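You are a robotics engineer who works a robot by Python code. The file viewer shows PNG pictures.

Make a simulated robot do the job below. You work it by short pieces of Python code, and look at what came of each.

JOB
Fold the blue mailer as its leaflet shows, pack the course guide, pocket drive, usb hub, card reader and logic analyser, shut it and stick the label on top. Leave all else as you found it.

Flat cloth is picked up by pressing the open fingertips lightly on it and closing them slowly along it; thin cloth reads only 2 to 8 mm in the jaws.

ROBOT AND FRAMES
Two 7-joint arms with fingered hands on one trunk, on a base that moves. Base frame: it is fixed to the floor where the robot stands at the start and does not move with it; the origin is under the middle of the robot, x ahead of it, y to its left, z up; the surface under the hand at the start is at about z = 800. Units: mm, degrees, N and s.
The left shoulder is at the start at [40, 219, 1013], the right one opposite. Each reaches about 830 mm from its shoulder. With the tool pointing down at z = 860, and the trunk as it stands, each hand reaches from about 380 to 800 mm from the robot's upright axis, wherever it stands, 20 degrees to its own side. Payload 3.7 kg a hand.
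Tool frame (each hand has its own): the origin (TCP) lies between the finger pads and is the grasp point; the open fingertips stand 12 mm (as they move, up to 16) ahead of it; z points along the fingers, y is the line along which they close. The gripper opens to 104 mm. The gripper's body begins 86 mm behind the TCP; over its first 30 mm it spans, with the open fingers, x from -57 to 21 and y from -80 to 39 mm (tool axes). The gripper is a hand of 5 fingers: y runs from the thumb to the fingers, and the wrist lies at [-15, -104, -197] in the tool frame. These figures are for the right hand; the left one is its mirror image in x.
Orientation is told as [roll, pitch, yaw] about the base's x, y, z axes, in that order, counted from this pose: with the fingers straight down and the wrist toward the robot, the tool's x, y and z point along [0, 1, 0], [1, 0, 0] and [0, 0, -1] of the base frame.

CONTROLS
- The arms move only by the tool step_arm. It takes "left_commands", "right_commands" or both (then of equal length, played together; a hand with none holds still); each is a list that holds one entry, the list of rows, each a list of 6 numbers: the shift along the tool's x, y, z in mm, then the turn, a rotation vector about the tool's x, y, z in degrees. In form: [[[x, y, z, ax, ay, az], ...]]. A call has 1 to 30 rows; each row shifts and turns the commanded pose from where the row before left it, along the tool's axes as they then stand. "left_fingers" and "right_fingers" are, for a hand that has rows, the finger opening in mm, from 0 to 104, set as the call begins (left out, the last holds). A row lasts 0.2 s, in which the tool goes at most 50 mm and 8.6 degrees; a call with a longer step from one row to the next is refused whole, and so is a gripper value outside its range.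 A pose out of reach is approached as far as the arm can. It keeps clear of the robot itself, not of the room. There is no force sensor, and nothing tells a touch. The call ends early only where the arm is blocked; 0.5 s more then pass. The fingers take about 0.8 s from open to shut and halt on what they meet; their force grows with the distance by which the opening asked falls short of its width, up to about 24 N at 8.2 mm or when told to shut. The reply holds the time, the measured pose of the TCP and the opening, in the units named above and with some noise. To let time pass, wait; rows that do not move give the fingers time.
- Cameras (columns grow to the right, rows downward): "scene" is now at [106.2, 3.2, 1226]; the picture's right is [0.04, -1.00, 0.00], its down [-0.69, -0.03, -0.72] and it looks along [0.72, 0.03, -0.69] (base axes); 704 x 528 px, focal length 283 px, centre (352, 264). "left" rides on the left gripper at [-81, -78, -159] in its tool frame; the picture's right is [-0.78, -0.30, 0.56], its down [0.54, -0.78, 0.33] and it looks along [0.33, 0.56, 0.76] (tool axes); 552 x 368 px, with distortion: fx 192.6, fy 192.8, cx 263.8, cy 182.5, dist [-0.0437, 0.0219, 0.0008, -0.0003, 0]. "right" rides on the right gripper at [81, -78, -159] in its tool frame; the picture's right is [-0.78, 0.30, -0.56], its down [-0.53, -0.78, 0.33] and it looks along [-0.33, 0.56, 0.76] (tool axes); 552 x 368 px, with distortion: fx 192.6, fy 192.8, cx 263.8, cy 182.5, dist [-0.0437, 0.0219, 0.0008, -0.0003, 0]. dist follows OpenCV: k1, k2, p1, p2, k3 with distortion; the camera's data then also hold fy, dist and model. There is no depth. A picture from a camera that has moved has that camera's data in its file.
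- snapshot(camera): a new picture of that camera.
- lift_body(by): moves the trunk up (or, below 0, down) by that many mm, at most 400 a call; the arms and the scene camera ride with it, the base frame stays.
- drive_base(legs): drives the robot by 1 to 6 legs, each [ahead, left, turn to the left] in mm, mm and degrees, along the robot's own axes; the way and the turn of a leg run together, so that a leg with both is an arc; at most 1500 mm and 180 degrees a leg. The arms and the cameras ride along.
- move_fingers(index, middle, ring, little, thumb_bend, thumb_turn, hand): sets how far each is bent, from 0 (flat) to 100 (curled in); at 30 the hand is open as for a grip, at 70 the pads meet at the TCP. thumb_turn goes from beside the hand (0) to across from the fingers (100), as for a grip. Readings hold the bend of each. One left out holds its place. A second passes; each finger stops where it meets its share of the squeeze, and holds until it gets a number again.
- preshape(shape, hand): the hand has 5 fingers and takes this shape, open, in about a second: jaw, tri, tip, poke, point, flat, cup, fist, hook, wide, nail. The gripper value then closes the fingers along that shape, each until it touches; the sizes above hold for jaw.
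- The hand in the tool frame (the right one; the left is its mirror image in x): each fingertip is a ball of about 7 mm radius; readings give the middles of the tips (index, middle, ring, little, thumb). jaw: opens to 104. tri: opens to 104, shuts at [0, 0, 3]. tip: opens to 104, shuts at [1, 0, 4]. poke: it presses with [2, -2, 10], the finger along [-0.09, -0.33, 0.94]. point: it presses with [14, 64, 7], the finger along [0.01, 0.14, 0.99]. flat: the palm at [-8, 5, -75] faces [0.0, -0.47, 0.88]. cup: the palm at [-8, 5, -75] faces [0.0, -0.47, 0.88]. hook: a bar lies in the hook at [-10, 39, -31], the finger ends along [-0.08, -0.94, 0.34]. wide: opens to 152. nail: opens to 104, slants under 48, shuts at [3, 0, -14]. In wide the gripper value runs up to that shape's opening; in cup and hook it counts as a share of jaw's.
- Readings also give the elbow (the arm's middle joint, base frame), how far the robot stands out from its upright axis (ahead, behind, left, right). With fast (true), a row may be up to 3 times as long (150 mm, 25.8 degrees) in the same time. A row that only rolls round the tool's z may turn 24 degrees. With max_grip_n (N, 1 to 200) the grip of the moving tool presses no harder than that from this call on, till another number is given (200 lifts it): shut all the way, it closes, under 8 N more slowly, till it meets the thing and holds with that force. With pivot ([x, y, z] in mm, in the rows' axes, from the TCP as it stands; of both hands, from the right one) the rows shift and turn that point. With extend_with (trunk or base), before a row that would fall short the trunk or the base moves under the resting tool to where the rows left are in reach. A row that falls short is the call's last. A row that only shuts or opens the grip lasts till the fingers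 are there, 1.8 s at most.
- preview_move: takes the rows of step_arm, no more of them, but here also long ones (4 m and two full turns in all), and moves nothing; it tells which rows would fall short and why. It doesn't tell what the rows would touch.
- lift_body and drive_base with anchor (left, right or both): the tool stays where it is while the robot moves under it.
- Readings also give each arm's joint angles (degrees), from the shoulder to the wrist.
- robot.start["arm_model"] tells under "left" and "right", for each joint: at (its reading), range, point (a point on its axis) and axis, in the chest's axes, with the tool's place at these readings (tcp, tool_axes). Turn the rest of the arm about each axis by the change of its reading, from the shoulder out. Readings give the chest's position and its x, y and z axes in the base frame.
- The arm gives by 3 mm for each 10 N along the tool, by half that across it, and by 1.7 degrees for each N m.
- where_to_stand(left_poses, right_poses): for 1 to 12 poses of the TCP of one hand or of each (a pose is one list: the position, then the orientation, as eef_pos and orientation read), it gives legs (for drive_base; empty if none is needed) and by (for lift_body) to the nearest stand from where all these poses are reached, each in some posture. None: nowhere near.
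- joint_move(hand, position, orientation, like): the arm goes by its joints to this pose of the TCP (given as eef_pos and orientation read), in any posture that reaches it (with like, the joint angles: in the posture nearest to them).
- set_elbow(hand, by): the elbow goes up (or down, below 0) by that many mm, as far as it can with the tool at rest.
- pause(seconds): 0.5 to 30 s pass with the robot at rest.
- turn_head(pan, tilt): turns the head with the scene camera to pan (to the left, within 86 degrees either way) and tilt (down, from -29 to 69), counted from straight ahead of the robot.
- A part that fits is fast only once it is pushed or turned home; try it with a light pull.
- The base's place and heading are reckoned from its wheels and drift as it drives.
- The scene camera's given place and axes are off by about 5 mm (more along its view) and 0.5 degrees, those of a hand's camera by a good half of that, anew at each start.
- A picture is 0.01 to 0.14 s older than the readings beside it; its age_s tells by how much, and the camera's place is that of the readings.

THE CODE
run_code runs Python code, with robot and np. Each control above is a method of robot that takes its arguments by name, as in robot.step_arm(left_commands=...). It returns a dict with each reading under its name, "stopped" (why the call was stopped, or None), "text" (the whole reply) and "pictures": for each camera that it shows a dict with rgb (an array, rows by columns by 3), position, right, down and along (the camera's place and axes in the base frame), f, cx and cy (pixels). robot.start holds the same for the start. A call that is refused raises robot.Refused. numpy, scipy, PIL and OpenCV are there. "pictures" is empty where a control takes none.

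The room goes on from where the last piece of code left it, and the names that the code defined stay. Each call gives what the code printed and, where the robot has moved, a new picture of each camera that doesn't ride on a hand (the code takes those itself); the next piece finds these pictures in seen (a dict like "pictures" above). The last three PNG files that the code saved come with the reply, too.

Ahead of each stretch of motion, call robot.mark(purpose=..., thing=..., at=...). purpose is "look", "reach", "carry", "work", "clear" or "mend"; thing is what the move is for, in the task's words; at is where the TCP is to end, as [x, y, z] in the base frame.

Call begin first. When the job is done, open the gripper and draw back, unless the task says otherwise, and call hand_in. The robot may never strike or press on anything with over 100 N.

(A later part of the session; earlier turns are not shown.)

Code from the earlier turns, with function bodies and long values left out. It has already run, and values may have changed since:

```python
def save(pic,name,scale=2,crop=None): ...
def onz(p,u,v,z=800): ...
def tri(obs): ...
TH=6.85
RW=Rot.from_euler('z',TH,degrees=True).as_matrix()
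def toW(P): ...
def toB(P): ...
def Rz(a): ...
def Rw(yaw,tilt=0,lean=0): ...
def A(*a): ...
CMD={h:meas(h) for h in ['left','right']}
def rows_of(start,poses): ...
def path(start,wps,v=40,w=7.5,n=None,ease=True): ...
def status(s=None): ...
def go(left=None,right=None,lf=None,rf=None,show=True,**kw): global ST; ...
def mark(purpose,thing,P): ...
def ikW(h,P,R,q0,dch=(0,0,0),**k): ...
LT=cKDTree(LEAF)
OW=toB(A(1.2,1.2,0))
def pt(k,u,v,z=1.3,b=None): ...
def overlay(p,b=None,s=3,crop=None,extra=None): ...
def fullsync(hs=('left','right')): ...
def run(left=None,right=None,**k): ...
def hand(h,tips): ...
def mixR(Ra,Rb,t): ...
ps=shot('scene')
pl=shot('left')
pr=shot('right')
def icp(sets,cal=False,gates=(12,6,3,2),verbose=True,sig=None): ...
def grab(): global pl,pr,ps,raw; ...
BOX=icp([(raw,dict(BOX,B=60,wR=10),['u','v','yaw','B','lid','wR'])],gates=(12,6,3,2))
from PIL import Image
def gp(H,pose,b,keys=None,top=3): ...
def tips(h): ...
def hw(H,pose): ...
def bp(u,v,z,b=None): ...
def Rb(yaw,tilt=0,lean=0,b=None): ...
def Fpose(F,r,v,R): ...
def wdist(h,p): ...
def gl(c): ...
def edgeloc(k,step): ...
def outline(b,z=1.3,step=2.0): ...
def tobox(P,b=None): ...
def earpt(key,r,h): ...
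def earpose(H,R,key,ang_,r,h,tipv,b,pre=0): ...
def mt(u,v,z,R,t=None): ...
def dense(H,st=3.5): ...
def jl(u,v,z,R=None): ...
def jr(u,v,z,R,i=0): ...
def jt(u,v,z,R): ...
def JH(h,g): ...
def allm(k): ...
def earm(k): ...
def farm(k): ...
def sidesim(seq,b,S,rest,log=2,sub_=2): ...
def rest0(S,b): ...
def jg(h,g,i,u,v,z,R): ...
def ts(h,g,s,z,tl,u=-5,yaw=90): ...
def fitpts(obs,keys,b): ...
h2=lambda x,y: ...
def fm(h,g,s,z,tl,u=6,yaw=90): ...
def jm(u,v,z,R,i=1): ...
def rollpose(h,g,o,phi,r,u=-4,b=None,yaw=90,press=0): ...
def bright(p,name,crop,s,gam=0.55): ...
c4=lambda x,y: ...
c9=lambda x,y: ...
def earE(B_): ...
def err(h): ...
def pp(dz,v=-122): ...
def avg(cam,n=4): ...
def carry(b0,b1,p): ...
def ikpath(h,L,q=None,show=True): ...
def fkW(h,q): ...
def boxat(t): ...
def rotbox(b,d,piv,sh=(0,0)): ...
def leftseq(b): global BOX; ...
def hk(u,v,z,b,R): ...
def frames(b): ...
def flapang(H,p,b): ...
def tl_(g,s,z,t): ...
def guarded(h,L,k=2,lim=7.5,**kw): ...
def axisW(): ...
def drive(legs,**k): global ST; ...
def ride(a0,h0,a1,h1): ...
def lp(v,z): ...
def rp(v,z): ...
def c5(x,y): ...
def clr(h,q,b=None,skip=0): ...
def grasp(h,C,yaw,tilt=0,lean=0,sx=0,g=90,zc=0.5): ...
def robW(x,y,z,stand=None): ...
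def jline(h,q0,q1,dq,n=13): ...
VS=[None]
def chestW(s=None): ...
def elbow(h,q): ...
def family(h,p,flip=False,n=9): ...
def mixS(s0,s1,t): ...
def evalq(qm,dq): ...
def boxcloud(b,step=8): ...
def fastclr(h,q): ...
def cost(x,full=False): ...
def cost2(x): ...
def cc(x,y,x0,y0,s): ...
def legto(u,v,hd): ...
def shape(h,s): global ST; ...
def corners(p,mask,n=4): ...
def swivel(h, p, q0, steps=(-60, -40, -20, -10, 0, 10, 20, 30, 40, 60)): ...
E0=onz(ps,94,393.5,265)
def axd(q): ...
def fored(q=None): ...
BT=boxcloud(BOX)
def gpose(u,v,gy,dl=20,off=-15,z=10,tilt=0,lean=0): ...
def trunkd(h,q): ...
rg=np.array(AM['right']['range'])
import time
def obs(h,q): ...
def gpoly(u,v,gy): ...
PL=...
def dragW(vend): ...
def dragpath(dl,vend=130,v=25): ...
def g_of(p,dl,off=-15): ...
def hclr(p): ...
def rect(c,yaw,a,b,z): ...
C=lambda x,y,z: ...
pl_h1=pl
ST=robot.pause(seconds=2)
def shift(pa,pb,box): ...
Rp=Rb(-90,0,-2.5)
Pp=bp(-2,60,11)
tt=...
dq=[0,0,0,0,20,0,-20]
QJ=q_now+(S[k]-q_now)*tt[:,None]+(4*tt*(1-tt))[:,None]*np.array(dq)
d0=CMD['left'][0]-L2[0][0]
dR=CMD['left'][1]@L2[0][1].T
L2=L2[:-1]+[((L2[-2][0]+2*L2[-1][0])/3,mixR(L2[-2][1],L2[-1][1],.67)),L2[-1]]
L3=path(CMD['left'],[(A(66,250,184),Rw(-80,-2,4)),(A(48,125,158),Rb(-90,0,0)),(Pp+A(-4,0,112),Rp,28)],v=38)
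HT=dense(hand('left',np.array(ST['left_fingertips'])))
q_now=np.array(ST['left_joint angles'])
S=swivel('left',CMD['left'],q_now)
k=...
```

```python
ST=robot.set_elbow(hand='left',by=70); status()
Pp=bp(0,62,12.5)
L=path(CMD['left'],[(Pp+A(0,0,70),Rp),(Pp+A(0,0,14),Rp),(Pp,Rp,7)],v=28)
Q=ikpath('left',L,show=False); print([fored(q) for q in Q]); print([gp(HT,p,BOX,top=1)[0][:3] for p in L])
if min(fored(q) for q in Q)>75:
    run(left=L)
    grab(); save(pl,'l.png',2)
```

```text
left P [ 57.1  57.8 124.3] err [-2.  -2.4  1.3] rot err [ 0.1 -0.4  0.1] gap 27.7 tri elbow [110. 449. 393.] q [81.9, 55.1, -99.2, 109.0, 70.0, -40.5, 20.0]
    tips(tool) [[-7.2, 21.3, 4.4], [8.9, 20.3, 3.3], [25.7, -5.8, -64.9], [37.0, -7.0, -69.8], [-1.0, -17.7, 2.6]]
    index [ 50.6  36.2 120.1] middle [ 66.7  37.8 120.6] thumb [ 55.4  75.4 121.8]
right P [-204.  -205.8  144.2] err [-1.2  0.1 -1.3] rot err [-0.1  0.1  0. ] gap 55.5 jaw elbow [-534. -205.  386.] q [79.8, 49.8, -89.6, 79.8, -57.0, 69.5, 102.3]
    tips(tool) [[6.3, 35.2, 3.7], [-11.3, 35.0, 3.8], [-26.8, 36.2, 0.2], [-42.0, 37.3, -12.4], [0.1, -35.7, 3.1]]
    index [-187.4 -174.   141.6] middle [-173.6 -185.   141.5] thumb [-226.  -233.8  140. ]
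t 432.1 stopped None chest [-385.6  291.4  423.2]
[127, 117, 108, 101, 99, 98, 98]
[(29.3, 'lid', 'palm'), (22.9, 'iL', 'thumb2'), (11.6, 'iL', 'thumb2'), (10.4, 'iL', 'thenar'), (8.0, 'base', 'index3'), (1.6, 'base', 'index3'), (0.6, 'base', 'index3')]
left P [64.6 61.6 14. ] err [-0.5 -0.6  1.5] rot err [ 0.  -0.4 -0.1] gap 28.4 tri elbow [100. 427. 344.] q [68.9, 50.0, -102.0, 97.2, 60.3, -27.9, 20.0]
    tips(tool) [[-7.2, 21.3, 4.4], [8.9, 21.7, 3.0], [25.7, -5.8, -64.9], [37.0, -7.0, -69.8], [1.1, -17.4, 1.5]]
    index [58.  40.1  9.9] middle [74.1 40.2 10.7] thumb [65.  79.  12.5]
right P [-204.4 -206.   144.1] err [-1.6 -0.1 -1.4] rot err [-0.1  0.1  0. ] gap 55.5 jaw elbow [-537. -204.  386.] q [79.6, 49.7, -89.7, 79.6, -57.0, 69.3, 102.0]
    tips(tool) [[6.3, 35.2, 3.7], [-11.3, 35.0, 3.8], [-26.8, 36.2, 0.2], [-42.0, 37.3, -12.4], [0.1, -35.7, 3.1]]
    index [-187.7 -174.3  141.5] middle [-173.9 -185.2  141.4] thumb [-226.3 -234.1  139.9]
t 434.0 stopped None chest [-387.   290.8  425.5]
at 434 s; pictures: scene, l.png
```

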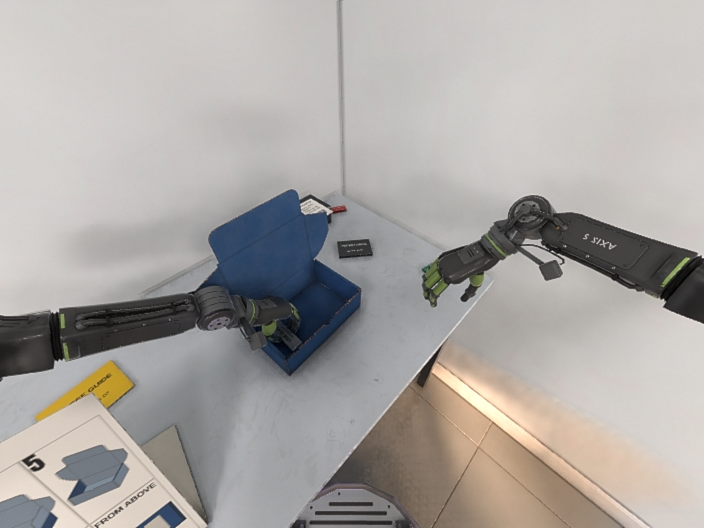

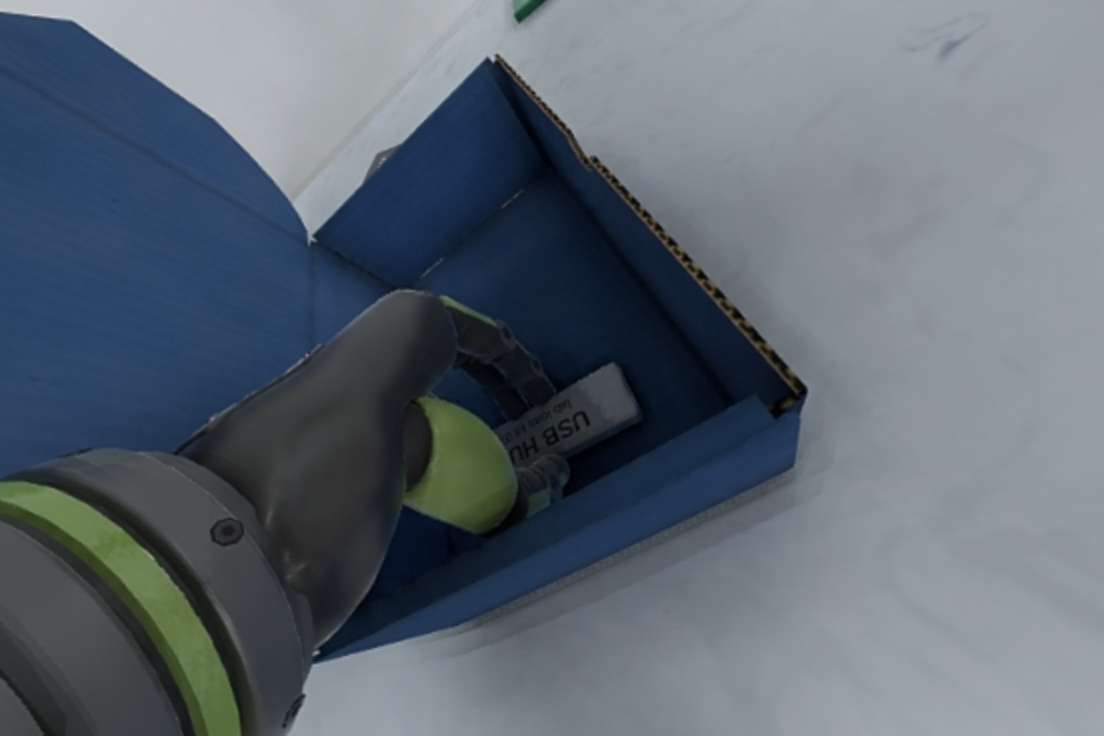

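```python
GC=A(242.7,446.5,0); GY=10.2; DL=10
def dragW(vend): return [(225,365,8),(172,300,5),(130,252,5),(70,235,6),(-10,230,13),(-90,205,40),(-160,(205+vend)/2,67),(-217,vend,90)]
def dragpath(dl,vend=130,v=25,z=10):
    s=gpose(GC[0],GC[1],GY,dl,0,z)
    return [s]+path(s,[gpose(*w,dl,0,z) for w in dragW(vend)],v=v)
L=dragpath(DL,100)
print([ (round(PL.query(gpoly(*g_of(p,DL,0)))[0].min()),round(BT.query(gpoly(*g_of(p,DL,0)))[0].min())) for p in L])
out=[]
t0=time.time()
for st in [(-480,250,55),(-470,260,48),(-500,270,55),(-490,230,50),(-460,280,42),(-510,260,62)]:
  VS[0]=(*st,426)
  for vend in (130,80):
    L=dragpath(DL,vend,v=45); L=L+path(L[-1],[(A(-240,vend,35),Rw(92)),(A(-265,vend,2),Rw(90))],v=30)
    for q3 in (-90,-55):
        q0,e=ikW('right',*L[0],np.array([-q3*.8-10,50,q3,65,40,-50,65.]))
        Q=np.array(ikpath('right',L,q0,show=False))
        e=max(np.linalg.norm(fkW('right',q)[0]-p[0]) for q,p in zip(Q,L))
        O=[obs('right',q) for q in Q]
        print(st,vend,round(e),np.round(Q[0]).astype(int),np.round(Q[-1]).astype(int),'q6',round(np.abs(Q[:,5]).min()),'lim',round(np.minimum(Q-rg[:,0],rg[:,1]-Q).min()),min(O)[:2],min(o[2:] for o in O),round(min(trunkd('right',q) for q in Q)))
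VS[0]=None
```

```text
[(93, 236), (94, 225), (94, 204), (92, 181), (88, 159), (80, 137), (66, 117), (52, 100), (39, 82), (27, 62), (21, 47), (27, 39), (31, 33), (31, 31), (28, 28), (27, 27), (30, 28), (35, 27), (43, 28), (55, 31), (69, 36), (87, 43), (113, 51), (144, 62), (171, 77), (191, 94), (205, 113), (210, 123)]
(-480, 250, 55) 130 0 [ 61  55 -86  66  44 -45  70] [  12   84 -127  136  -74  -56  102] q6 34 lim 3 (36, 'cam') (30, 'palm') 207
(-480, 250, 55) 130 0 [ 44  51 -55  66  35 -52  58] [-22  85 -91 136 -75 -53 101] q6 38 lim 3 (36, 'cam') (30, 'palm') 207
(-480, 250, 55) 80 0 [ 61  55 -86  66  44 -45  70] [  10   85 -133  130  -85  -60  111] q6 40 lim 6 (36, 'cam') (30, 'palm') 227
(-480, 250, 55) 80 0 [ 44  51 -55  66  35 -52  58] [-25  86 -96 130 -86 -57 111] q6 45 lim 6 (36, 'cam') (30, 'palm') 227
(-470, 260, 48) 130 4 [ 63  46 -87  63  44 -46  67] [  15   86 -123  138  -71  -47   96] q6 24 lim 3 (36, 'cam') (30, 'palm') 200
(-470, 260, 48) 130 4 [ 49  43 -57  63  33 -53  55] [-20  87 -87 138 -71 -45  95] q6 29 lim 3 (36, 'cam') (30, 'fore4') 200
(-470, 260, 48) 80 0 [ 63  46 -87  63  44 -46  67] [  15   90 -131  132  -85  -49  108] q6 29 lim 6 (36, 'cam') (30, 'palm') 223
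(-470, 260, 48) 80 0 [ 49  43 -57  63  33 -53  55] [-21  90 -95 132 -85 -49 108] q6 35 lim 6 (36, 'cam') (30, 'fore4') 223
(-500, 270, 55) 130 0 [ 61  57 -86  63  48 -42  65] [  17   89 -131  133  -81  -53  110] q6 32 lim 6 (30, 'fore3') (30, 'palm') 233
(-500, 270, 55) 130 0 [ 44  53 -54  63  38 -49  54] [-20  89 -94 133 -81 -52 109] q6 39 lim 6 (30, 'fore3') (30, 'palm') 233
(-500, 270, 55) 80 0 [ 61  57 -86  63  48 -42  65] [  15   89 -138  127  -91  -58  118] q6 38 lim 9 (30, 'fore3') (30, 'palm') 254
(-500, 270, 55) 80 0 [ 44  53 -54  63  38 -49  54] [ -22   89 -100  127  -91  -57  118] q6 42 lim 9 (30, 'fore3') (30, 'palm') 254
(-490, 230, 50) 130 7 [ 64  42 -86  52  48 -44  61] [  18   86 -121  139  -63  -45   94] q6 22 lim 3 (29, 'fore3') (30, 'palm') 204
(-490, 230, 50) 130 7 [ 52  39 -57  52  35 -51  50] [-20  87 -81 139 -63 -43  92] q6 26 lim 3 (29, 'fore3') (30, 'palm') 204
(-490, 230, 50) 80 0 [ 64  42 -86  52  48 -44  61] [  19   90 -130  134  -80  -46  106] q6 25 lim 5 (29, 'fore3') (30, 'palm') 227
(-490, 230, 50) 80 0 [ 52  39 -57  52  35 -51  50] [-18  90 -93 134 -80 -46 106] q6 32 lim 5 (29, 'fore3') (30, 'palm') 227
(-460, 280, 42) 130 3 [ 64  40 -87  62  43 -47  65] [  18   89 -123  138  -70  -39   93] q6 17 lim 3 (36, 'cam') (30, 'palm') 199
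(-460, 280, 42) 130 3 [ 51  37 -59  62  32 -54  53] [-17  89 -88 138 -70 -39  93] q6 22 lim 3 (36, 'cam') (30, 'palm') 199
(-460, 280, 42) 80 0 [ 64  40 -87  62  43 -47  65] [  22   93 -133  132  -88  -40  108] q6 21 lim 6 (36, 'cam') (30, 'palm') 226
(-460, 280, 42) 80 0 [ 51  37 -59  62  32 -54  53] [-16  93 -96 132 -88 -42 108] q6 28 lim 6 (36, 'cam') (30, 'palm') 226
(-510, 260, 62) 130 0 [ 58  65 -86  65  49 -39  68] [  16   84 -138  132  -81  -64  114] q6 37 lim 8 (30, 'fore3') (30, 'palm') 239
(-510, 260, 62) 130 0 [ 38  62 -52  65  41 -47  57] [ -20   86 -100  132  -82  -60  114] q6 37 lim 8 (29, 'fore3') (30, 'palm') 239
(-510, 260, 62) 80 0 [ 58  65 -86  65  49 -39  68] [  13   82 -144  125  -88  -72  121] q6 37 lim 3 (30, 'fore3') (30, 'palm') 259
(-510, 260, 62) 80 0 [ 38  62 -52  65  41 -47  57] [ -23   85 -105  125  -91  -66  121] q6 37 lim 10 (29, 'fore3') (30, 'palm') 259
at 434 s; pictures: none, as the robot has not moved
```

```python
S1=(-480,270,50)
VS[0]=(*S1,426)
Ld=dragpath(DL,70,v=45)
q_start,_=ikW('right',*Ld[0],np.array([52,50,-70,65,40,-50,62.]))
LA=path(Ld[0],[(A(235,420,45),Rw(20)),(A(165,320,95),Rw(17)),(A(70,250,140),Rw(15)),(A(-20,170,170),Rw(15))],v=45)
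QA=ikpath('right',LA,q_start,show=False); q_t=QA[-1]; print(np.round(q_start),np.round(q_t),[obs('right',q) for q in QA])
VS[0]=None
qr=np.array(ST['right_joint angles'])
for dq in ([0]*7,[0,10,0,0,0,0,0],[0,0,0,0,30,0,-30],[0,0,0,0,-30,0,30]):
    t=np.linspace(0,1,19); tt=0.5*t+0.5*(1-np.cos(np.pi*t))/2
    QJ=qr+(q_t-qr)*tt[:,None]+(4*tt*(1-tt))[:,None]*np.array(dq)
    LR=[fkW('right',q) for q in QJ][1:]
    Q=np.array(ikpath('right',LR,show=False)); rr=np.array(rows_of(CMD['right'],LR))
    print(dq,np.round(Q[-1]),'dq',round(np.abs(np.diff(Q,axis=0)).max()),np.round(np.linalg.norm(rr[:,:3],axis=1).max()),np.round(np.linalg.norm(rr[:,3:],axis=1).max(),1),min(clr('right',q) for q in Q),round(min(trunkd('right',q) for q in Q)),np.round(np.array([p[0] for p in LR[2::3]])).tolist())
LL=path(CMD['left'],[(Pp+A(0,-3,40),Rp,25),(Pp+A(-3,-2,105),Rp),(A(48,120,220),Rw(-86)),(A(70,220,318),Rw(-80))],v=45)
Q=ikpath('left',LL); print([clr('left',q) for q in Q])
```

```text
[ 54.  49. -70.  64.  40. -49.  60.] [ 62. 126. -91. 141.  53. -43.  69.] [(37, 'fore4', 66, 'fore3'), (43, 'fore5', 67, 'fore3'), (40, 'fore6', 69, 'fore2'), (32, 'fore6', 74, 'fore3'), (7, 'cam', 62, 'palm2'), (-14, 'cam', 54, 'lk'), (21, 'cam', 37, 'lk'), (62, 'cam', 27, 'little'), (95, 'cam', 36, 'little'), (130, 'cam', 51, 'little'), (154, 'cam', 61, 'little')]
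[0, 0, 0, 0, 0, 0, 0] [ 53. 126. -86. 141.  50. -38.  74.] dq 20 41.0 10.9 (135.7, 'table', 'thumb') 391 [[-201.0, -199.0, 166.0], [-214.0, -219.0, 205.0], [-272.0, -267.0, 229.0], [-377.0, -289.0, 210.0], [-484.0, -246.0, 177.0], [-550.0, -181.0, 161.0]]
[0, 10, 0, 0, 0, 0, 0] [ 46. 126. -82. 141.  47. -35.  79.] dq 14 34.0 10.9 (136.9, 'table', 'thumb') 391 [[-226.0, -224.0, 166.0], [-269.0, -263.0, 207.0], [-346.0, -309.0, 236.0], [-441.0, -311.0, 222.0], [-513.0, -253.0, 185.0], [-550.0, -181.0, 161.0]]
[0, 0, 0, 0, 30, 0, -30] [  80.  127. -100.  141.   56.  -52.   60.] dq 40 44.0 11.2 (138.9, 'table', 'thumb') 391 [[-183.0, -181.0, 195.0], [-190.0, -218.0, 256.0], [-264.0, -279.0, 251.0], [-379.0, -275.0, 200.0], [-483.0, -225.0, 167.0], [-550.0, -181.0, 161.0]]
[0, 0, 0, 0, -30, 0, 30] [ 22. 130. -70. 141.  28. -25. 105.] dq 12 42.0 10.3 (132.8, 'table', 'thumb') 391 [[-219.0, -223.0, 143.0], [-241.0, -240.0, 163.0], [-284.0, -267.0, 206.0], [-372.0, -297.0, 224.0], [-482.0, -266.0, 191.0], [-550.0, -181.0, 161.0]]
   [65. 61. 22.] [  70.   50. -102.   97.   63.  -28.   19.] 0.2 dq 2
   [65. 59. 48.] [  73.   52. -102.  100.   65.  -31.   18.] 0.0 dq 3
   [64. 60. 90.] [  78.   54. -100.  105.   68.  -36.   18.] 0.0 dq 5
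   [ 60.  63. 134.] [ 83.  56. -99. 109.  71. -41.  19.] 0.0 dq 5
   [ 54.  83. 173.] [ 87.  61. -97. 116.  73. -46.  21.] 0.0 dq 7
   [ 48. 112. 210.] [ 91.  66. -96. 123.  76. -51.  21.] 0.0 dq 7
   [ 49. 139. 243.] [ 96.  72. -93. 127.  81. -55.  20.] 0.0 dq 5
   [ 54. 169. 275.] [100.  78. -91. 129.  87. -60.  18.] 0.0 dq 6
   [ 64. 202. 304.] [104.  84. -88. 130.  94. -65.  13.] 0.0 dq 7
   [ 70. 220. 318.] [106.  87. -86. 130.  97. -68.  11.] 0.0 dq 3
[(-9.2, 'iL', 'thumb'), (-9.8, 'iL', 'thumb'), (-0.3, 'iL', 'thumb'), (32.1, 'tuck', 'wr0'), (42.8, 'tuck', 'lk'), (49.4, 'tuck', 'lk'), (48.7, 'tuck', 'little'), (42.3, 'tuck', 'little'), (54.7, 'tuck', 'little'), (66.6, 'tuck', 'ring')]
at 434 s; pictures: none, as the robot has not moved
```

```python
VS[0]=(*S1,426)
LA=path(Ld[0],[(A(240,440,60),Rw(20)),(A(205,425,200),Rw(22,5)),(A(120,405,300),Rw(25,10)),(A(10,395,322),Rw(30,10))],v=45)
QA=ikpath('right',LA,q_start,show=False); q_t=QA[-1]; print(np.round(q_start),np.round(q_t),[obs('right',q) for q in QA],max(q[3] for q in QA))
VS[0]=None
for dq in ([0]*7,[0,10,0,0,0,0,0],[0,0,0,0,30,0,-30],[0,0,0,0,-30,0,30]):
    t=np.linspace(0,1,19); tt=0.5*t+0.5*(1-np.cos(np.pi*t))/2
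    QJ=qr+(q_t-qr)*tt[:,None]+(4*tt*(1-tt))[:,None]*np.array(dq)
    LR=[fkW('right',q) for q in QJ][1:]
    Q=np.array(ikpath('right',LR,show=False)); rr=np.array(rows_of(CMD['right'],LR))
    print(dq,np.round(Q[-1]),'dq',round(np.abs(np.diff(Q,axis=0)).max()),np.round(np.linalg.norm(rr[:,:3],axis=1).max()),np.round(np.linalg.norm(rr[:,3:],axis=1).max(),1),min(clr('right',q) for q in Q),round(min(trunkd('right',q) for q in Q)),np.round(np.array([p[0] for p in LR[2::3]])).tolist())
```

```text
[ 54.  49. -70.  64.  40. -49.  60.] [  77.   72.  -56.  140.   56. -100.   77.] [(34, 'fore4', 72, 'fore3'), (40, 'fore4', 81, 'fore1'), (50, 'fore5', 81, 'fore1'), (60, 'cam', 85, 'fore1'), (76, 'cam', 92, 'fore1'), (91, 'th2', 103, 'fore1'), (61, 'thumb', 115, 'fore0'), (36, 'thumb', 121, 'fore0'), (26, 'thumb', 124, 'fore0'), (50, 'thumb', 123, 'fore0'), (59, 'index', 121, 'fore0')] 139.98759813364845
[0, 0, 0, 0, 0, 0, 0] [ 135.   73. -120.  140.   61.  -85.   87.] dq 15 47.0 11.6 (138.3, 'F', 'ring') 326 [[-127.0, -185.0, 215.0], [-70.0, -194.0, 340.0], [-83.0, -244.0, 428.0], [-148.0, -270.0, 413.0], [-237.0, -243.0, 355.0], [-318.0, -206.0, 320.0]]
[0, 10, 0, 0, 0, 0, 0] [ 130.   73. -115.  140.   60.  -86.   86.] dq 18 47.0 12.1 (145.2, 'table', 'thumb') 326 [[-151.0, -213.0, 214.0], [-119.0, -256.0, 338.0], [-149.0, -313.0, 428.0], [-205.0, -318.0, 414.0], [-264.0, -262.0, 356.0], [-318.0, -206.0, 320.0]]
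[0, 0, 0, 0, 30, 0, -30] [ 155.   66. -144.  140.   63.  -76.   92.] dq 22 53.0 12.0 (140.4, 'F', 'ring') 326 [[-115.0, -166.0, 243.0], [-65.0, -190.0, 371.0], [-84.0, -234.0, 399.0], [-155.0, -225.0, 353.0], [-247.0, -208.0, 322.0], [-318.0, -206.0, 320.0]]
[0, 0, 0, 0, -30, 0, 30] [111.  75. -95. 140.  59. -91.  83.] dq 14 53.0 12.8 (138.6, 'F', 'ring') 326 [[-139.0, -208.0, 192.0], [-75.0, -210.0, 313.0], [-83.0, -238.0, 459.0], [-151.0, -287.0, 489.0], [-232.0, -271.0, 396.0], [-318.0, -206.0, 320.0]]
at 434 s; pictures: none, as the robot has not moved
```

```python
st0=axisW()
def relpose(x,y,z,yaw,tilt,lean=0,stand=None):
    stand=stand or axisW(); return robW(x,y,z,stand),Rw(stand[1]+yaw,tilt,lean)
for rel in [(430,-320,325,40,30),(430,-320,325,25,30),(430,-320,325,40,45),(450,-290,330,55,30)]:
    VS[0]=None
    LR=path(CMD['right'],[relpose(*rel)],v=45); Q=ikpath('right',LR,show=False); q1=Q[-1]
    VS[0]=(*S1,426)
    ph=gpose(GC[0],GC[1],GY,DL,0,60); qh,_=ikW('right',*ph,q_start)
    for dq in ([0]*7,[0,10,0,0,0,0,0],[0,0,0,10,0,0,0]):
        t=np.linspace(0,1,17); tt=0.5*t+0.5*(1-np.cos(np.pi*t))/2
        QJ=q1+(qh-q1)*tt[:,None]+(4*tt*(1-tt))[:,None]*np.array(dq)
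        LJ=[fkW('right',q) for q in QJ]
        Q2=np.array(ikpath('right',LJ[1:],q1,show=False)); rr=np.array(rows_of(LJ[0],LJ[1:]))
        print(rel,len(LR),np.round(q1),dq[1:4:2],np.round(Q2[-1]),'dq',round(np.abs(np.diff(Q2,axis=0)).max()),np.round(np.linalg.norm(rr[:,:3],axis=1).max()),np.round(np.linalg.norm(rr[:,3:],axis=1).max(),1),min(clr('right',q) for q in Q2))
    print('   ',np.round(np.array([p[0] for p in LJ[::3]])).tolist())
VS[0]=None
```

```text
(430, -320, 325, 40, 30) 10 [ 83.  99. -80. 119. -51.  32. 139.] [0, 0] [  84.   52. -115.   71.   56.  -42.   74.] dq 10 44.0 8.8 (35, 'leaflet', 'thumb')
(430, -320, 325, 40, 30) 10 [ 83.  99. -80. 119. -51.  32. 139.] [10, 0] [  82.   53. -111.   71.   54.  -43.   73.] dq 18 47.0 8.1 (40, 'leaflet', 'thumb')
(430, -320, 325, 40, 30) 10 [ 83.  99. -80. 119. -51.  32. 139.] [0, 10] [  85.   52. -117.   71.   56.  -41.   75.] dq 10 48.0 9.6 (29, 'leaflet', 'thumb')
    [[43.0, 393.0, 327.0], [45.0, 447.0, 354.0], [93.0, 505.0, 369.0], [187.0, 533.0, 314.0], [251.0, 508.0, 192.0], [250.0, 459.0, 83.0]]
(430, -320, 325, 25, 30) 12 [ 25. 115. -36. 130. -67.   2. 169.] [0, 0] [-63. 144.   6.  85.  50. -17. 118.] dq 22 41.0 7.5 (31, 'leaflet', 'thumb')
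(430, -320, 325, 25, 30) 12 [ 25. 115. -36. 130. -67.   2. 169.] [10, 0] [-63. 144.   6.  85.  50. -17. 118.] dq 15 48.0 7.9 (35, 'leaflet', 'thumb')
(430, -320, 325, 25, 30) 12 [ 25. 115. -36. 130. -67.   2. 169.] [0, 10] [-63. 144.   6.  85.  50. -17. 118.] dq 22 42.0 8.0 (24, 'leaflet', 'thumb')
    [[43.0, 393.0, 327.0], [67.0, 419.0, 342.0], [139.0, 440.0, 338.0], [226.0, 447.0, 264.0], [261.0, 448.0, 150.0], [249.0, 447.0, 74.0]]
(430, -320, 325, 40, 45) 11 [ 75. 103. -85. 119.   0.  23.  84.] [0, 0] [  77.   54. -102.   71.   52.  -46.   70.] dq 6 33.0 7.0 (29, 'leaflet', 'thumb')
(430, -320, 325, 40, 45) 11 [ 75. 103. -85. 119.   0.  23.  84.] [10, 0] [ 60.  53. -73.  71.  44. -54.  60.] dq 10 37.0 7.1 (35, 'leaflet', 'thumb')
(430, -320, 325, 40, 45) 11 [ 75. 103. -85. 119.   0.  23.  84.] [0, 10] [  77.   54. -103.   71.   52.  -46.   70.] dq 6 34.0 7.6 (19, 'leaflet', 'thumb')
    [[43.0, 393.0, 327.0], [68.0, 431.0, 322.0], [119.0, 474.0, 296.0], [186.0, 498.0, 235.0], [233.0, 487.0, 150.0], [244.0, 456.0, 77.0]]
(450, -290, 330, 55, 30) 8 [ 83.  88. -78. 108. -39.  44. 124.] [0, 0] [  87.   51. -120.   71.   57.  -40.   76.] dq 10 45.0 9.4 (37, 'leaflet', 'thumb')
(450, -290, 330, 55, 30) 8 [ 83.  88. -78. 108. -39.  44. 124.] [10, 0] [  80.   53. -107.   71.   53.  -44.   71.] dq 8 45.0 8.9 (41, 'leaflet', 'thumb')
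(450, -290, 330, 55, 30) 8 [ 83.  88. -78. 108. -39.  44. 124.] [0, 10] [  87.   51. -121.   71.   57.  -40.   76.] dq 10 50.0 10.2 (33, 'leaflet', 'thumb')
    [[33.0, 428.0, 332.0], [34.0, 482.0, 357.0], [81.0, 541.0, 370.0], [176.0, 563.0, 311.0], [244.0, 526.0, 188.0], [248.0, 463.0, 82.0]]
at 434 s; pictures: none, as the robot has not moved
```

```python
LR=path(CMD['right'],[relpose(430,-320,328,42,45)],v=45)
LL=[(Pp+A(0,0,1),Rp)]+path((Pp+A(0,0,1),Rp),[(Pp+A(0,-3,40),Rp,25),(Pp+A(-3,-2,105),Rp),(A(48,120,220),Rw(-86)),(A(70,220,320),Rw(-80))],v=45)
qL=ikpath('left',LL,show=False)[-1]; qR=ikpath('right',LR,show=False)[-1]
a0,h0=axisW(); ok=True
for s in np.linspace(0,1,13):
    VS[0]=(a0[0]+(S1[0]-a0[0])*s,a0[1]+(S1[1]-a0[1])*s,h0+(S1[2]-h0)*s,426)
    c1,c2=clr('left',qL),clr('right',qR); print(round(s,2),c1,c2); ok&=min(c1[0],c2[0])>25
VS[0]=None
if ok:
    mark('clear','usb hub',LL[-1][0])
    go(left=LL[:1],lf=38,show=False)
    run(left=LL[1:],right=LR)
    grab(); save(ps,'s.png',1.5)
```

```text
0.0 (67.5, 'tuck', 'ring') (255, 'wallR', 'fore6')
0.08 (51, 'leaflet', 'thumb') (238, 'wallR', 'fore6')
0.17 (45, 'leaflet', 'thumb') (231, 'wallR', 'fore6')
0.25 (53, 'leaflet', 'thumb') (236, 'wallR', 'fore6')
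0.33 (45, 'leaflet', 'index') (200.3, 'tuck', 'ring')
0.42 (47, 'leaflet', 'ring') (150.4, 'tuck', 'ring')
0.5 (69, 'leaflet', 'ring') (113.7, 'tuck', 'ring')
0.58 (117, 'leaflet', 'ring') (87.9, 'tuck', 'ring')
0.67 (172, 'leaflet', 'ring') (79.4, 'tuck', 'ring')
0.75 (233, 'leaflet', 'index') (93.9, 'tuck', 'thumb')
0.83 (293, 'leaflet', 'index') (87.2, 'tuck', 'wr0')
0.92 (325.7, 'table', 'index') (70, 'leaflet', 'thumb')
1.0 (353.5, 'table', 'index') (21, 'leaflet', 'thumb')
at 434 s; pictures: none, as the robot has not moved
```

```python
LR=path(CMD['right'],[relpose(430,-320,342,42,45)],v=45)
print(np.round(ikpath('right',LR,show=False)[-1]))
mark('clear','usb hub',LL[-1][0])
go(left=LL[:1],lf=38,show=False)
run(left=LL[1:],right=LR)
grab(); save(ps,'s.png',1.5)
Image.fromarray(overlay(ps,BOX,3,(170,160,400,400))).save('s.png')
```

```text
[ 76. 103. -82. 118.  -5.  27.  92.]
left P [ 67.5 219.7 319.5] err [-2.5 -0.3 -0.5] rot err [ 0.1 -0.1  0.3] gap 38.9 tri elbow [ 49. 610. 440.] q [100.6, 86.6, -80.9, 129.9, 96.0, -68.4, 11.8]
    tips(tool) [[-8.2, 26.3, 4.4], [9.2, 25.7, 4.5], [25.4, -7.6, -54.3], [35.9, -8.2, -62.2], [-0.1, -26.7, 3.0]]
    index [ 64.2 192.3 315. ] middle [ 81.2 196.1 315. ] thumb [ 62.6 245.9 316.5]
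right P [-325.7 -239.1  342.1] err [-2.2 -0.5  0.1] rot err [-0.3 -0.1 -0.1] gap 55.5 jaw elbow [-779.  -73.  444.] q [74.6, 102.5, -81.3, 117.7, -3.4, 26.3, 89.6]
    tips(tool) [[6.3, 35.2, 3.7], [-11.3, 35.0, 3.8], [-26.8, 36.2, 0.2], [-42.0, 37.3, -12.4], [0.1, -35.7, 3.1]]
    index [-297.8 -234.7  364.4] middle [-299.2 -252.2  364.3] thumb [-348.6 -237.5  314.6]
t 438.5 stopped None chest [-389.3  291.9  427.8]
at 439 s; pictures: scene, s.png
```

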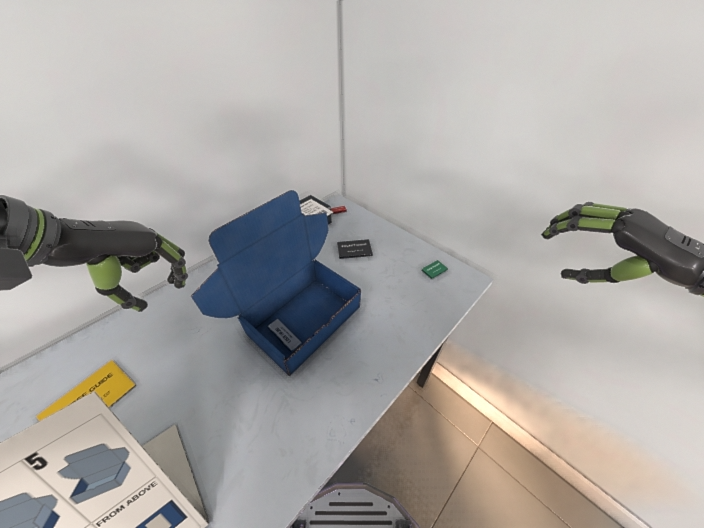

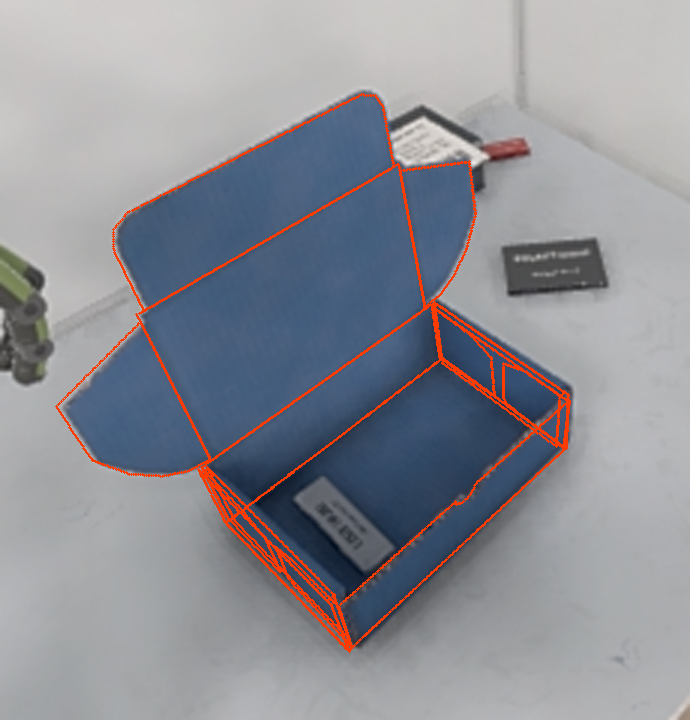

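```python
mark('reach','course guide',GC+A(0,0,10))
leg=legto(*S1); print(leg)
drive([leg]); fullsync()
ST=robot.turn_head(pan=-52,tilt=48)
status(); grab()
ex=np.vstack([rect(GC,GY,105,148,1),PL.data,np.array([A(-227,v,-2) for v in range(-400,700,10)]),LT.data[::7]])
Image.fromarray(overlay(ps,BOX,2,None,ex)).save('s.png'); save(pr,'r.png',2)
```

```text
[-100.5, -22.5, 96.0]
axis [-481.3  270.9] heading 54.35 stopped None
left P [-488.4  730.5  318.7] err [-0.3 -0.1 -0.3] rot err [ 0.   0.  -0.2] gap 38.9 tri elbow [-869.  645.  442.] q [100.6, 86.6, -80.9, 129.9, 96.0, -68.4, 11.8]
    tips(tool) [[-8.2, 26.3, 4.4], [9.2, 25.7, 4.5], [25.4, -7.6, -54.3], [35.9, -8.2, -62.2], [-0.1, -26.7, 3.0]]
    index [-460.9  732.   314.2] middle [-467.5  748.1  314.2] thumb [-513.4  721.2  315.7]
right P [ 31.9 426.6 341.6] err [0.1 0.2 0.5] rot err [-0.1 -0.2 -0.1] gap 55.5 jaw elbow [-54. -49. 443.] q [74.6, 102.5, -81.3, 117.8, -3.4, 26.3, 89.6]
    tips(tool) [[6.3, 35.2, 3.7], [-11.3, 35.0, 3.8], [-26.8, 36.2, 0.2], [-42.0, 37.3, -12.4], [0.1, -35.7, 3.1]]
    index [ 22.6 453.2 363.9] middle [ 40.1 455.  363.8] thumb [ 34.3 403.8 314.1]
t 444.8 stopped None chest [-478.5  269.3  427.3]
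at 445 s; pictures: scene, s.png, r.png
```

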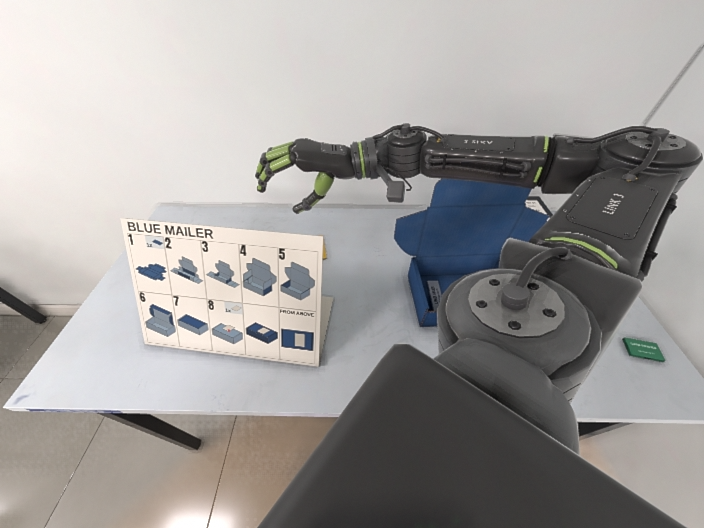

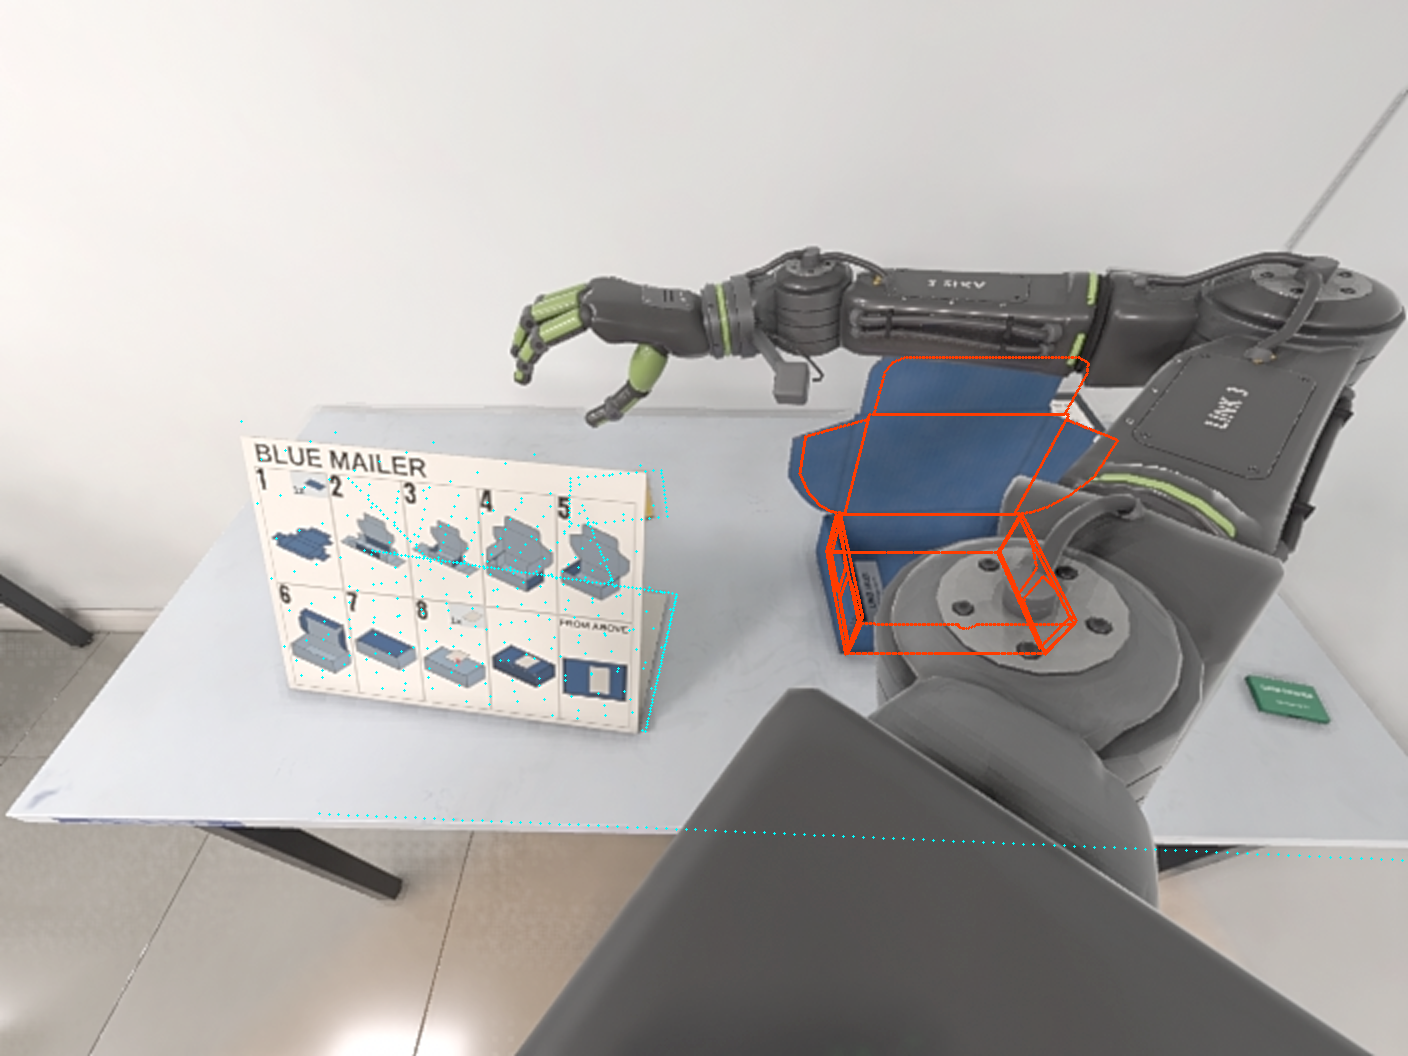

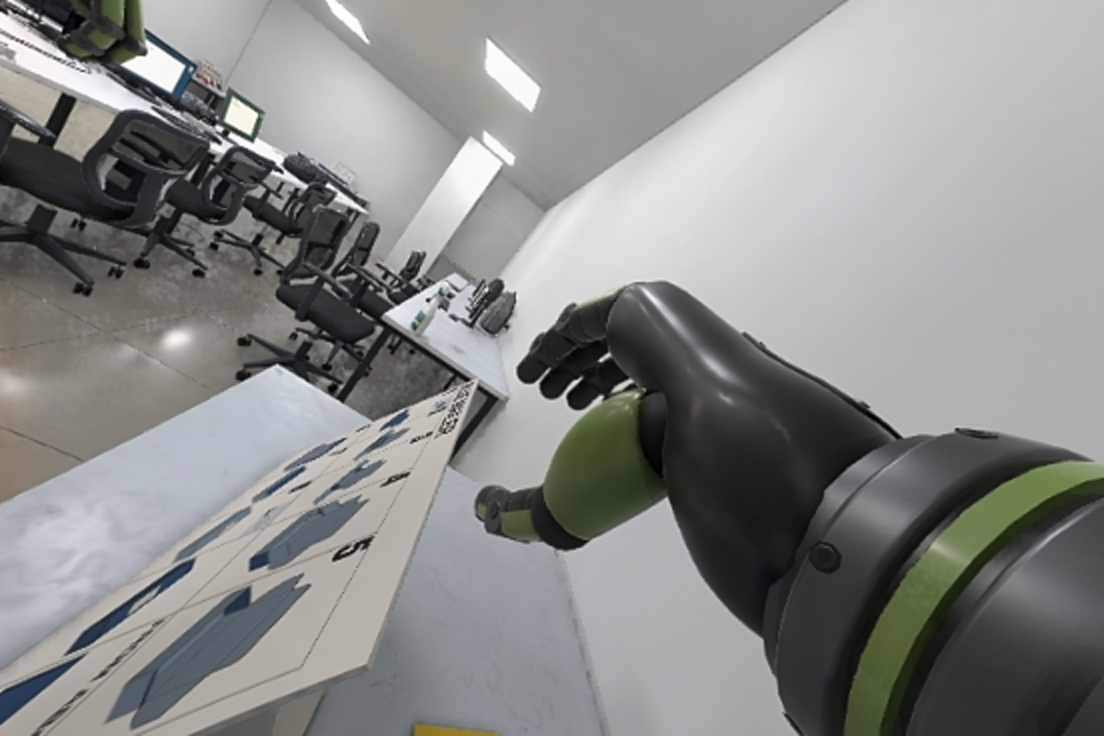

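```python
b2=icp([(raw[:1],BOX,['u','v','yaw'])])
bright(ps,'s.png',(300,190,460,380),6,1.0)
bright(ps,'s2.png',(0,370,704,440),2,1.0)
print(ps['position'])
```

```text
u 73.4(0.8) v 12.3(0.5) yaw 4.7(0.3)
  n,px [(292, 0.34)]
[-379.81  285.98  632.56]
at 445 s; pictures: s.png, s2.png
```

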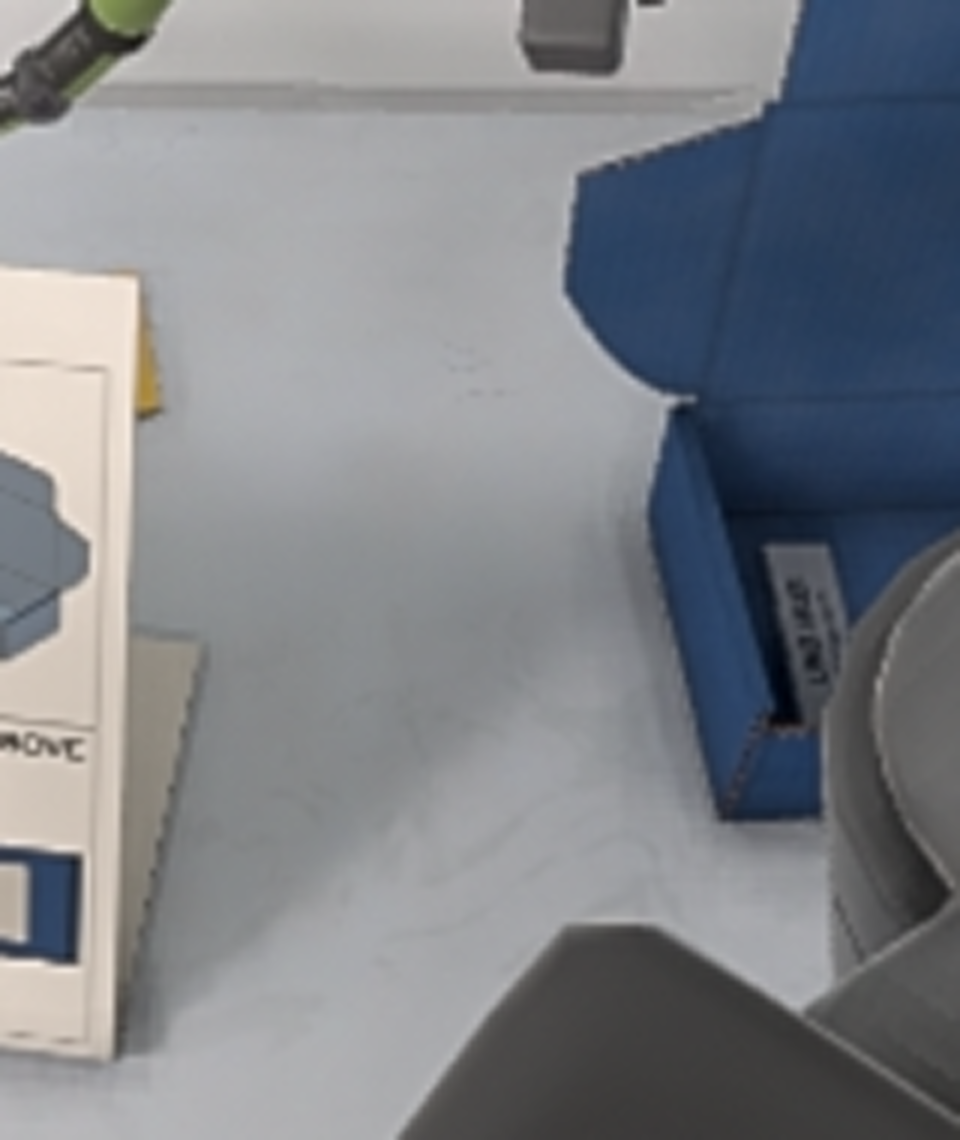

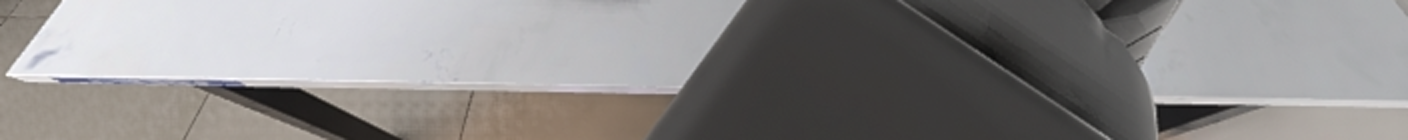

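```python
C=lambda x,y,z:onz(ps,*cc(x,y,300,190,6),z)
obs_=np.array([C(137,276,265),C(205,643,1),C(160,410,1),C(720,818,-2),C(580,177,pt('wL',310,183,BOX)[2] if False else 0)][:4])
ref_=np.array([E0,A(62,340,1),A(203.7,364.8,1),bp(-81,126.8,-2)])
print(np.round(obs_,1),np.round(ref_,1))
fe=np.array([onz(ps,*cc(x,y,0,370,2),-2) for x,y in ((10,74),(300,82),(660,89),(1180,97),(1400,100))]); print(np.round(fe,1))
print(np.degrees(np.arctan(np.polyfit(fe[:,1],fe[:,0],1)[0])),np.polyfit(fe[:,1],fe[:,0],1))
# right camera: leaflet corner and guide
print(tri([(ps,*cc(137,276,300,190,6)),(pr,370/2-.5,668/2-.5)]) if True else 0)
print(onz(pr,415/2-.5,724/2-.5,1))
```

```text
[[ 16.8 357.2 265. ]
 [ 60.4 351.4   1. ]
 [202.6 385.9   1. ]
 [-17.7 128.8  -2. ]] [[ 15.3 341.4 265. ]
 [ 62.  340.    1. ]
 [203.7 364.8   1. ]
 [-18.3 123.9  -2. ]]
[[-239.5 1009.8   -2. ]
 [-235.3  706.5   -2. ]
 [-227.5  336.6   -2. ]
 [-214.4 -190.4   -2. ]
 [-208.6 -411.4   -2. ]]
-1.2742624894485268 [  -0.02 -218.62]
(array([ 17.18, 357.3 , 264.69]), [0.030117000303288594, 0.030117000303281283])
[168.91 532.82   1.  ]
at 445 s; pictures: none, as the robot has not moved
```

```python
def rereg(d,piv,sh=(0,0)):
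    """things appear turned by d about piv and shifted by sh in the present frame"""
    global OW,RW,TH
    B={h:(toB(CMD[h][0]),RW@CMD[h][1]) for h in ('left','right')}
    piv=A(piv[0],piv[1],0)
    OW=OW+RW@(piv+A(sh[0],sh[1],0)-Rz(d)@piv); RW=RW@Rz(d); TH=TH+d
    for h in B: CMD[h]=(toW(B[h][0]),RW.T@B[h][1])
rereg(1.4,axisW()[0],(0.3,0.3))
grab(); print(axisW()); b2=icp([(raw[:1],BOX,['u','v','yaw'])])
print(np.round([C(137,276,265),C(205,643,1),C(160,410,1),C(720,818,-2)],1))
q1=np.array(ST['right_joint angles'])
ph=gpose(GC[0],GC[1],GY,DL,0,60); qh,_=ikW('right',*ph,q_start); print(np.round(qh))
def jrows(h,q1,q2,dq,n,ease=0.5):
    t=np.linspace(0,1,n+1); tt=(1-ease)*t+ease*(1-np.cos(np.pi*t))/2
    QJ=q1+(q2-q1)*tt[:,None]+(4*tt*(1-tt))[:,None]*np.array(dq,float)
    LJ=[fkW(h,q) for q in QJ]
    d0=CMD[h][0]-LJ[0][0]; dR=CMD[h][1]@LJ[0][1].T
    if np.linalg.norm(d0)>15: return LJ[1:]
    return [(p+d0*(1-x),mixR(dR@R,R,x)) for (p,R),x in zip(LJ,tt)][1:]
for dq in ([0]*7,[0,5,0,0,0,0,0],[0,8,0,0,0,0,0]):
    LJ=jrows('right',q1,qh,dq,15)
    Q2=np.array(ikpath('right',LJ,show=False)); rr=np.array(rows_of(CMD['right'],LJ))
    Q3=np.array(ikpath('right',dragpath(DL,70,45)+path(Ld[-1],[(A(-240,70,35),Rw(92)),(A(-265,70,2),Rw(90))],v=30),Q2[-1],show=False))
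    print(dq,np.round(Q2[-1]),'dq',round(np.abs(np.diff(Q2,axis=0)).max()),np.round(np.linalg.norm(rr[:,:3],axis=1).max()),np.round(np.linalg.norm(rr[:,3:],axis=1).max(),1),min(clr('right',q) for q in Q2))
    O=[obs('right',q) for q in Q3]; print('    ',np.round(Q3[-1]),'q6',round(np.abs(Q3[:,5]).min()),'lim',round(np.minimum(Q3-rg[:,0],rg[:,1]-Q3).min()),min(O)[:2],min(o[2:] for o in O))
```

```text
(array([-481.58,  270.61]), 52.95)
u 66.6(0.8) v -1.5(0.5) yaw 3.4(0.3)
  n,px [(282, 0.32)]
[[ 18.5 344.7 265. ]
 [ 61.9 337.9   1. ]
 [204.9 368.9   1. ]
 [-21.6 117.3  -2. ]]
[ 56.  56. -68.  72.  42. -55.  60.]
[0, 0, 0, 0, 0, 0, 0] [ 71.  58. -94.  72.  49. -48.  68.] dq 8 36.0 7.9 (33, 'leaflet', 'thumb')
     [  21.   87. -144.  128.  -90.  -58.  115.] q6 36 lim 3 (36, 'cam') (30, 'palm')
[0, 5, 0, 0, 0, 0, 0] [ 74.  57. -98.  72.  50. -47.  70.] dq 7 38.0 7.7 (35, 'leaflet', 'thumb')
     [  21.   87. -144.  128.  -90.  -58.  115.] q6 35 lim 3 (36, 'cam') (30, 'palm')
[0, 8, 0, 0, 0, 0, 0] [ 63.  57. -81.  72.  46. -51.  64.] dq 10 39.0 7.8 (37, 'leaflet', 'thumb')
     [   7.   88. -130.  128.  -90.  -57.  115.] q6 39 lim 7 (36, 'cam') (30, 'palm')
at 445 s; pictures: none, as the robot has not moved
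```

```python
LJ=jrows('right',q1,qh,[0,8,0,0,0,0,0],15); LJ[-1]=ph
mark('reach','course guide',GC+A(0,0,11))
run(right=LJ,rf=72)
grab(); 
Image.fromarray(overlay(pr,BOX,2,None,np.vstack([rect(GC,GY,105,148,1),PL.data]))).save('r.png'); print(obs('right',np.array(ST['right_joint angles'])))
```

```text
left P [-477.3  731.   318.5] err [-0.1  0.5 -0.5] rot err [ 0.   0.  -0.2] gap 38.9 tri elbow [-858.  654.  440.] q [108.2, 86.7, -88.2, 129.9, 96.5, -68.2, 11.8]
    tips(tool) [[-8.2, 26.3, 4.4], [9.2, 25.7, 4.5], [25.4, -7.6, -54.3], [35.9, -8.2, -62.2], [-0.1, -26.7, 3.0]]
    index [-449.8  731.7  314. ] middle [-456.  748.  314.] thumb [-502.5  722.2  315.5]
right P [245.8 445.7  58.1] err [ 3.1 -0.8 -1.9] rot err [-0.3 -0.3  0.1] gap 69.9 jaw elbow [ 20. 143. 324.] q [55.8, 56.6, -68.3, 72.3, 42.2, -54.5, 59.9]
    tips(tool) [[6.0, 42.8, 3.8], [-10.6, 43.2, 3.7], [-27.3, 44.3, 0.3], [-42.0, 45.1, -12.8], [0.7, -43.9, 2.9]]
    index [283.8 466.1  54.4] middle [290.  450.7  54.6] thumb [204.4 431.   55. ]
t 448.8 stopped None chest [-478.9  269.4  425.4]
(38, 'fore4', 80, 'fore3')
at 449 s; pictures: scene, r.png
```

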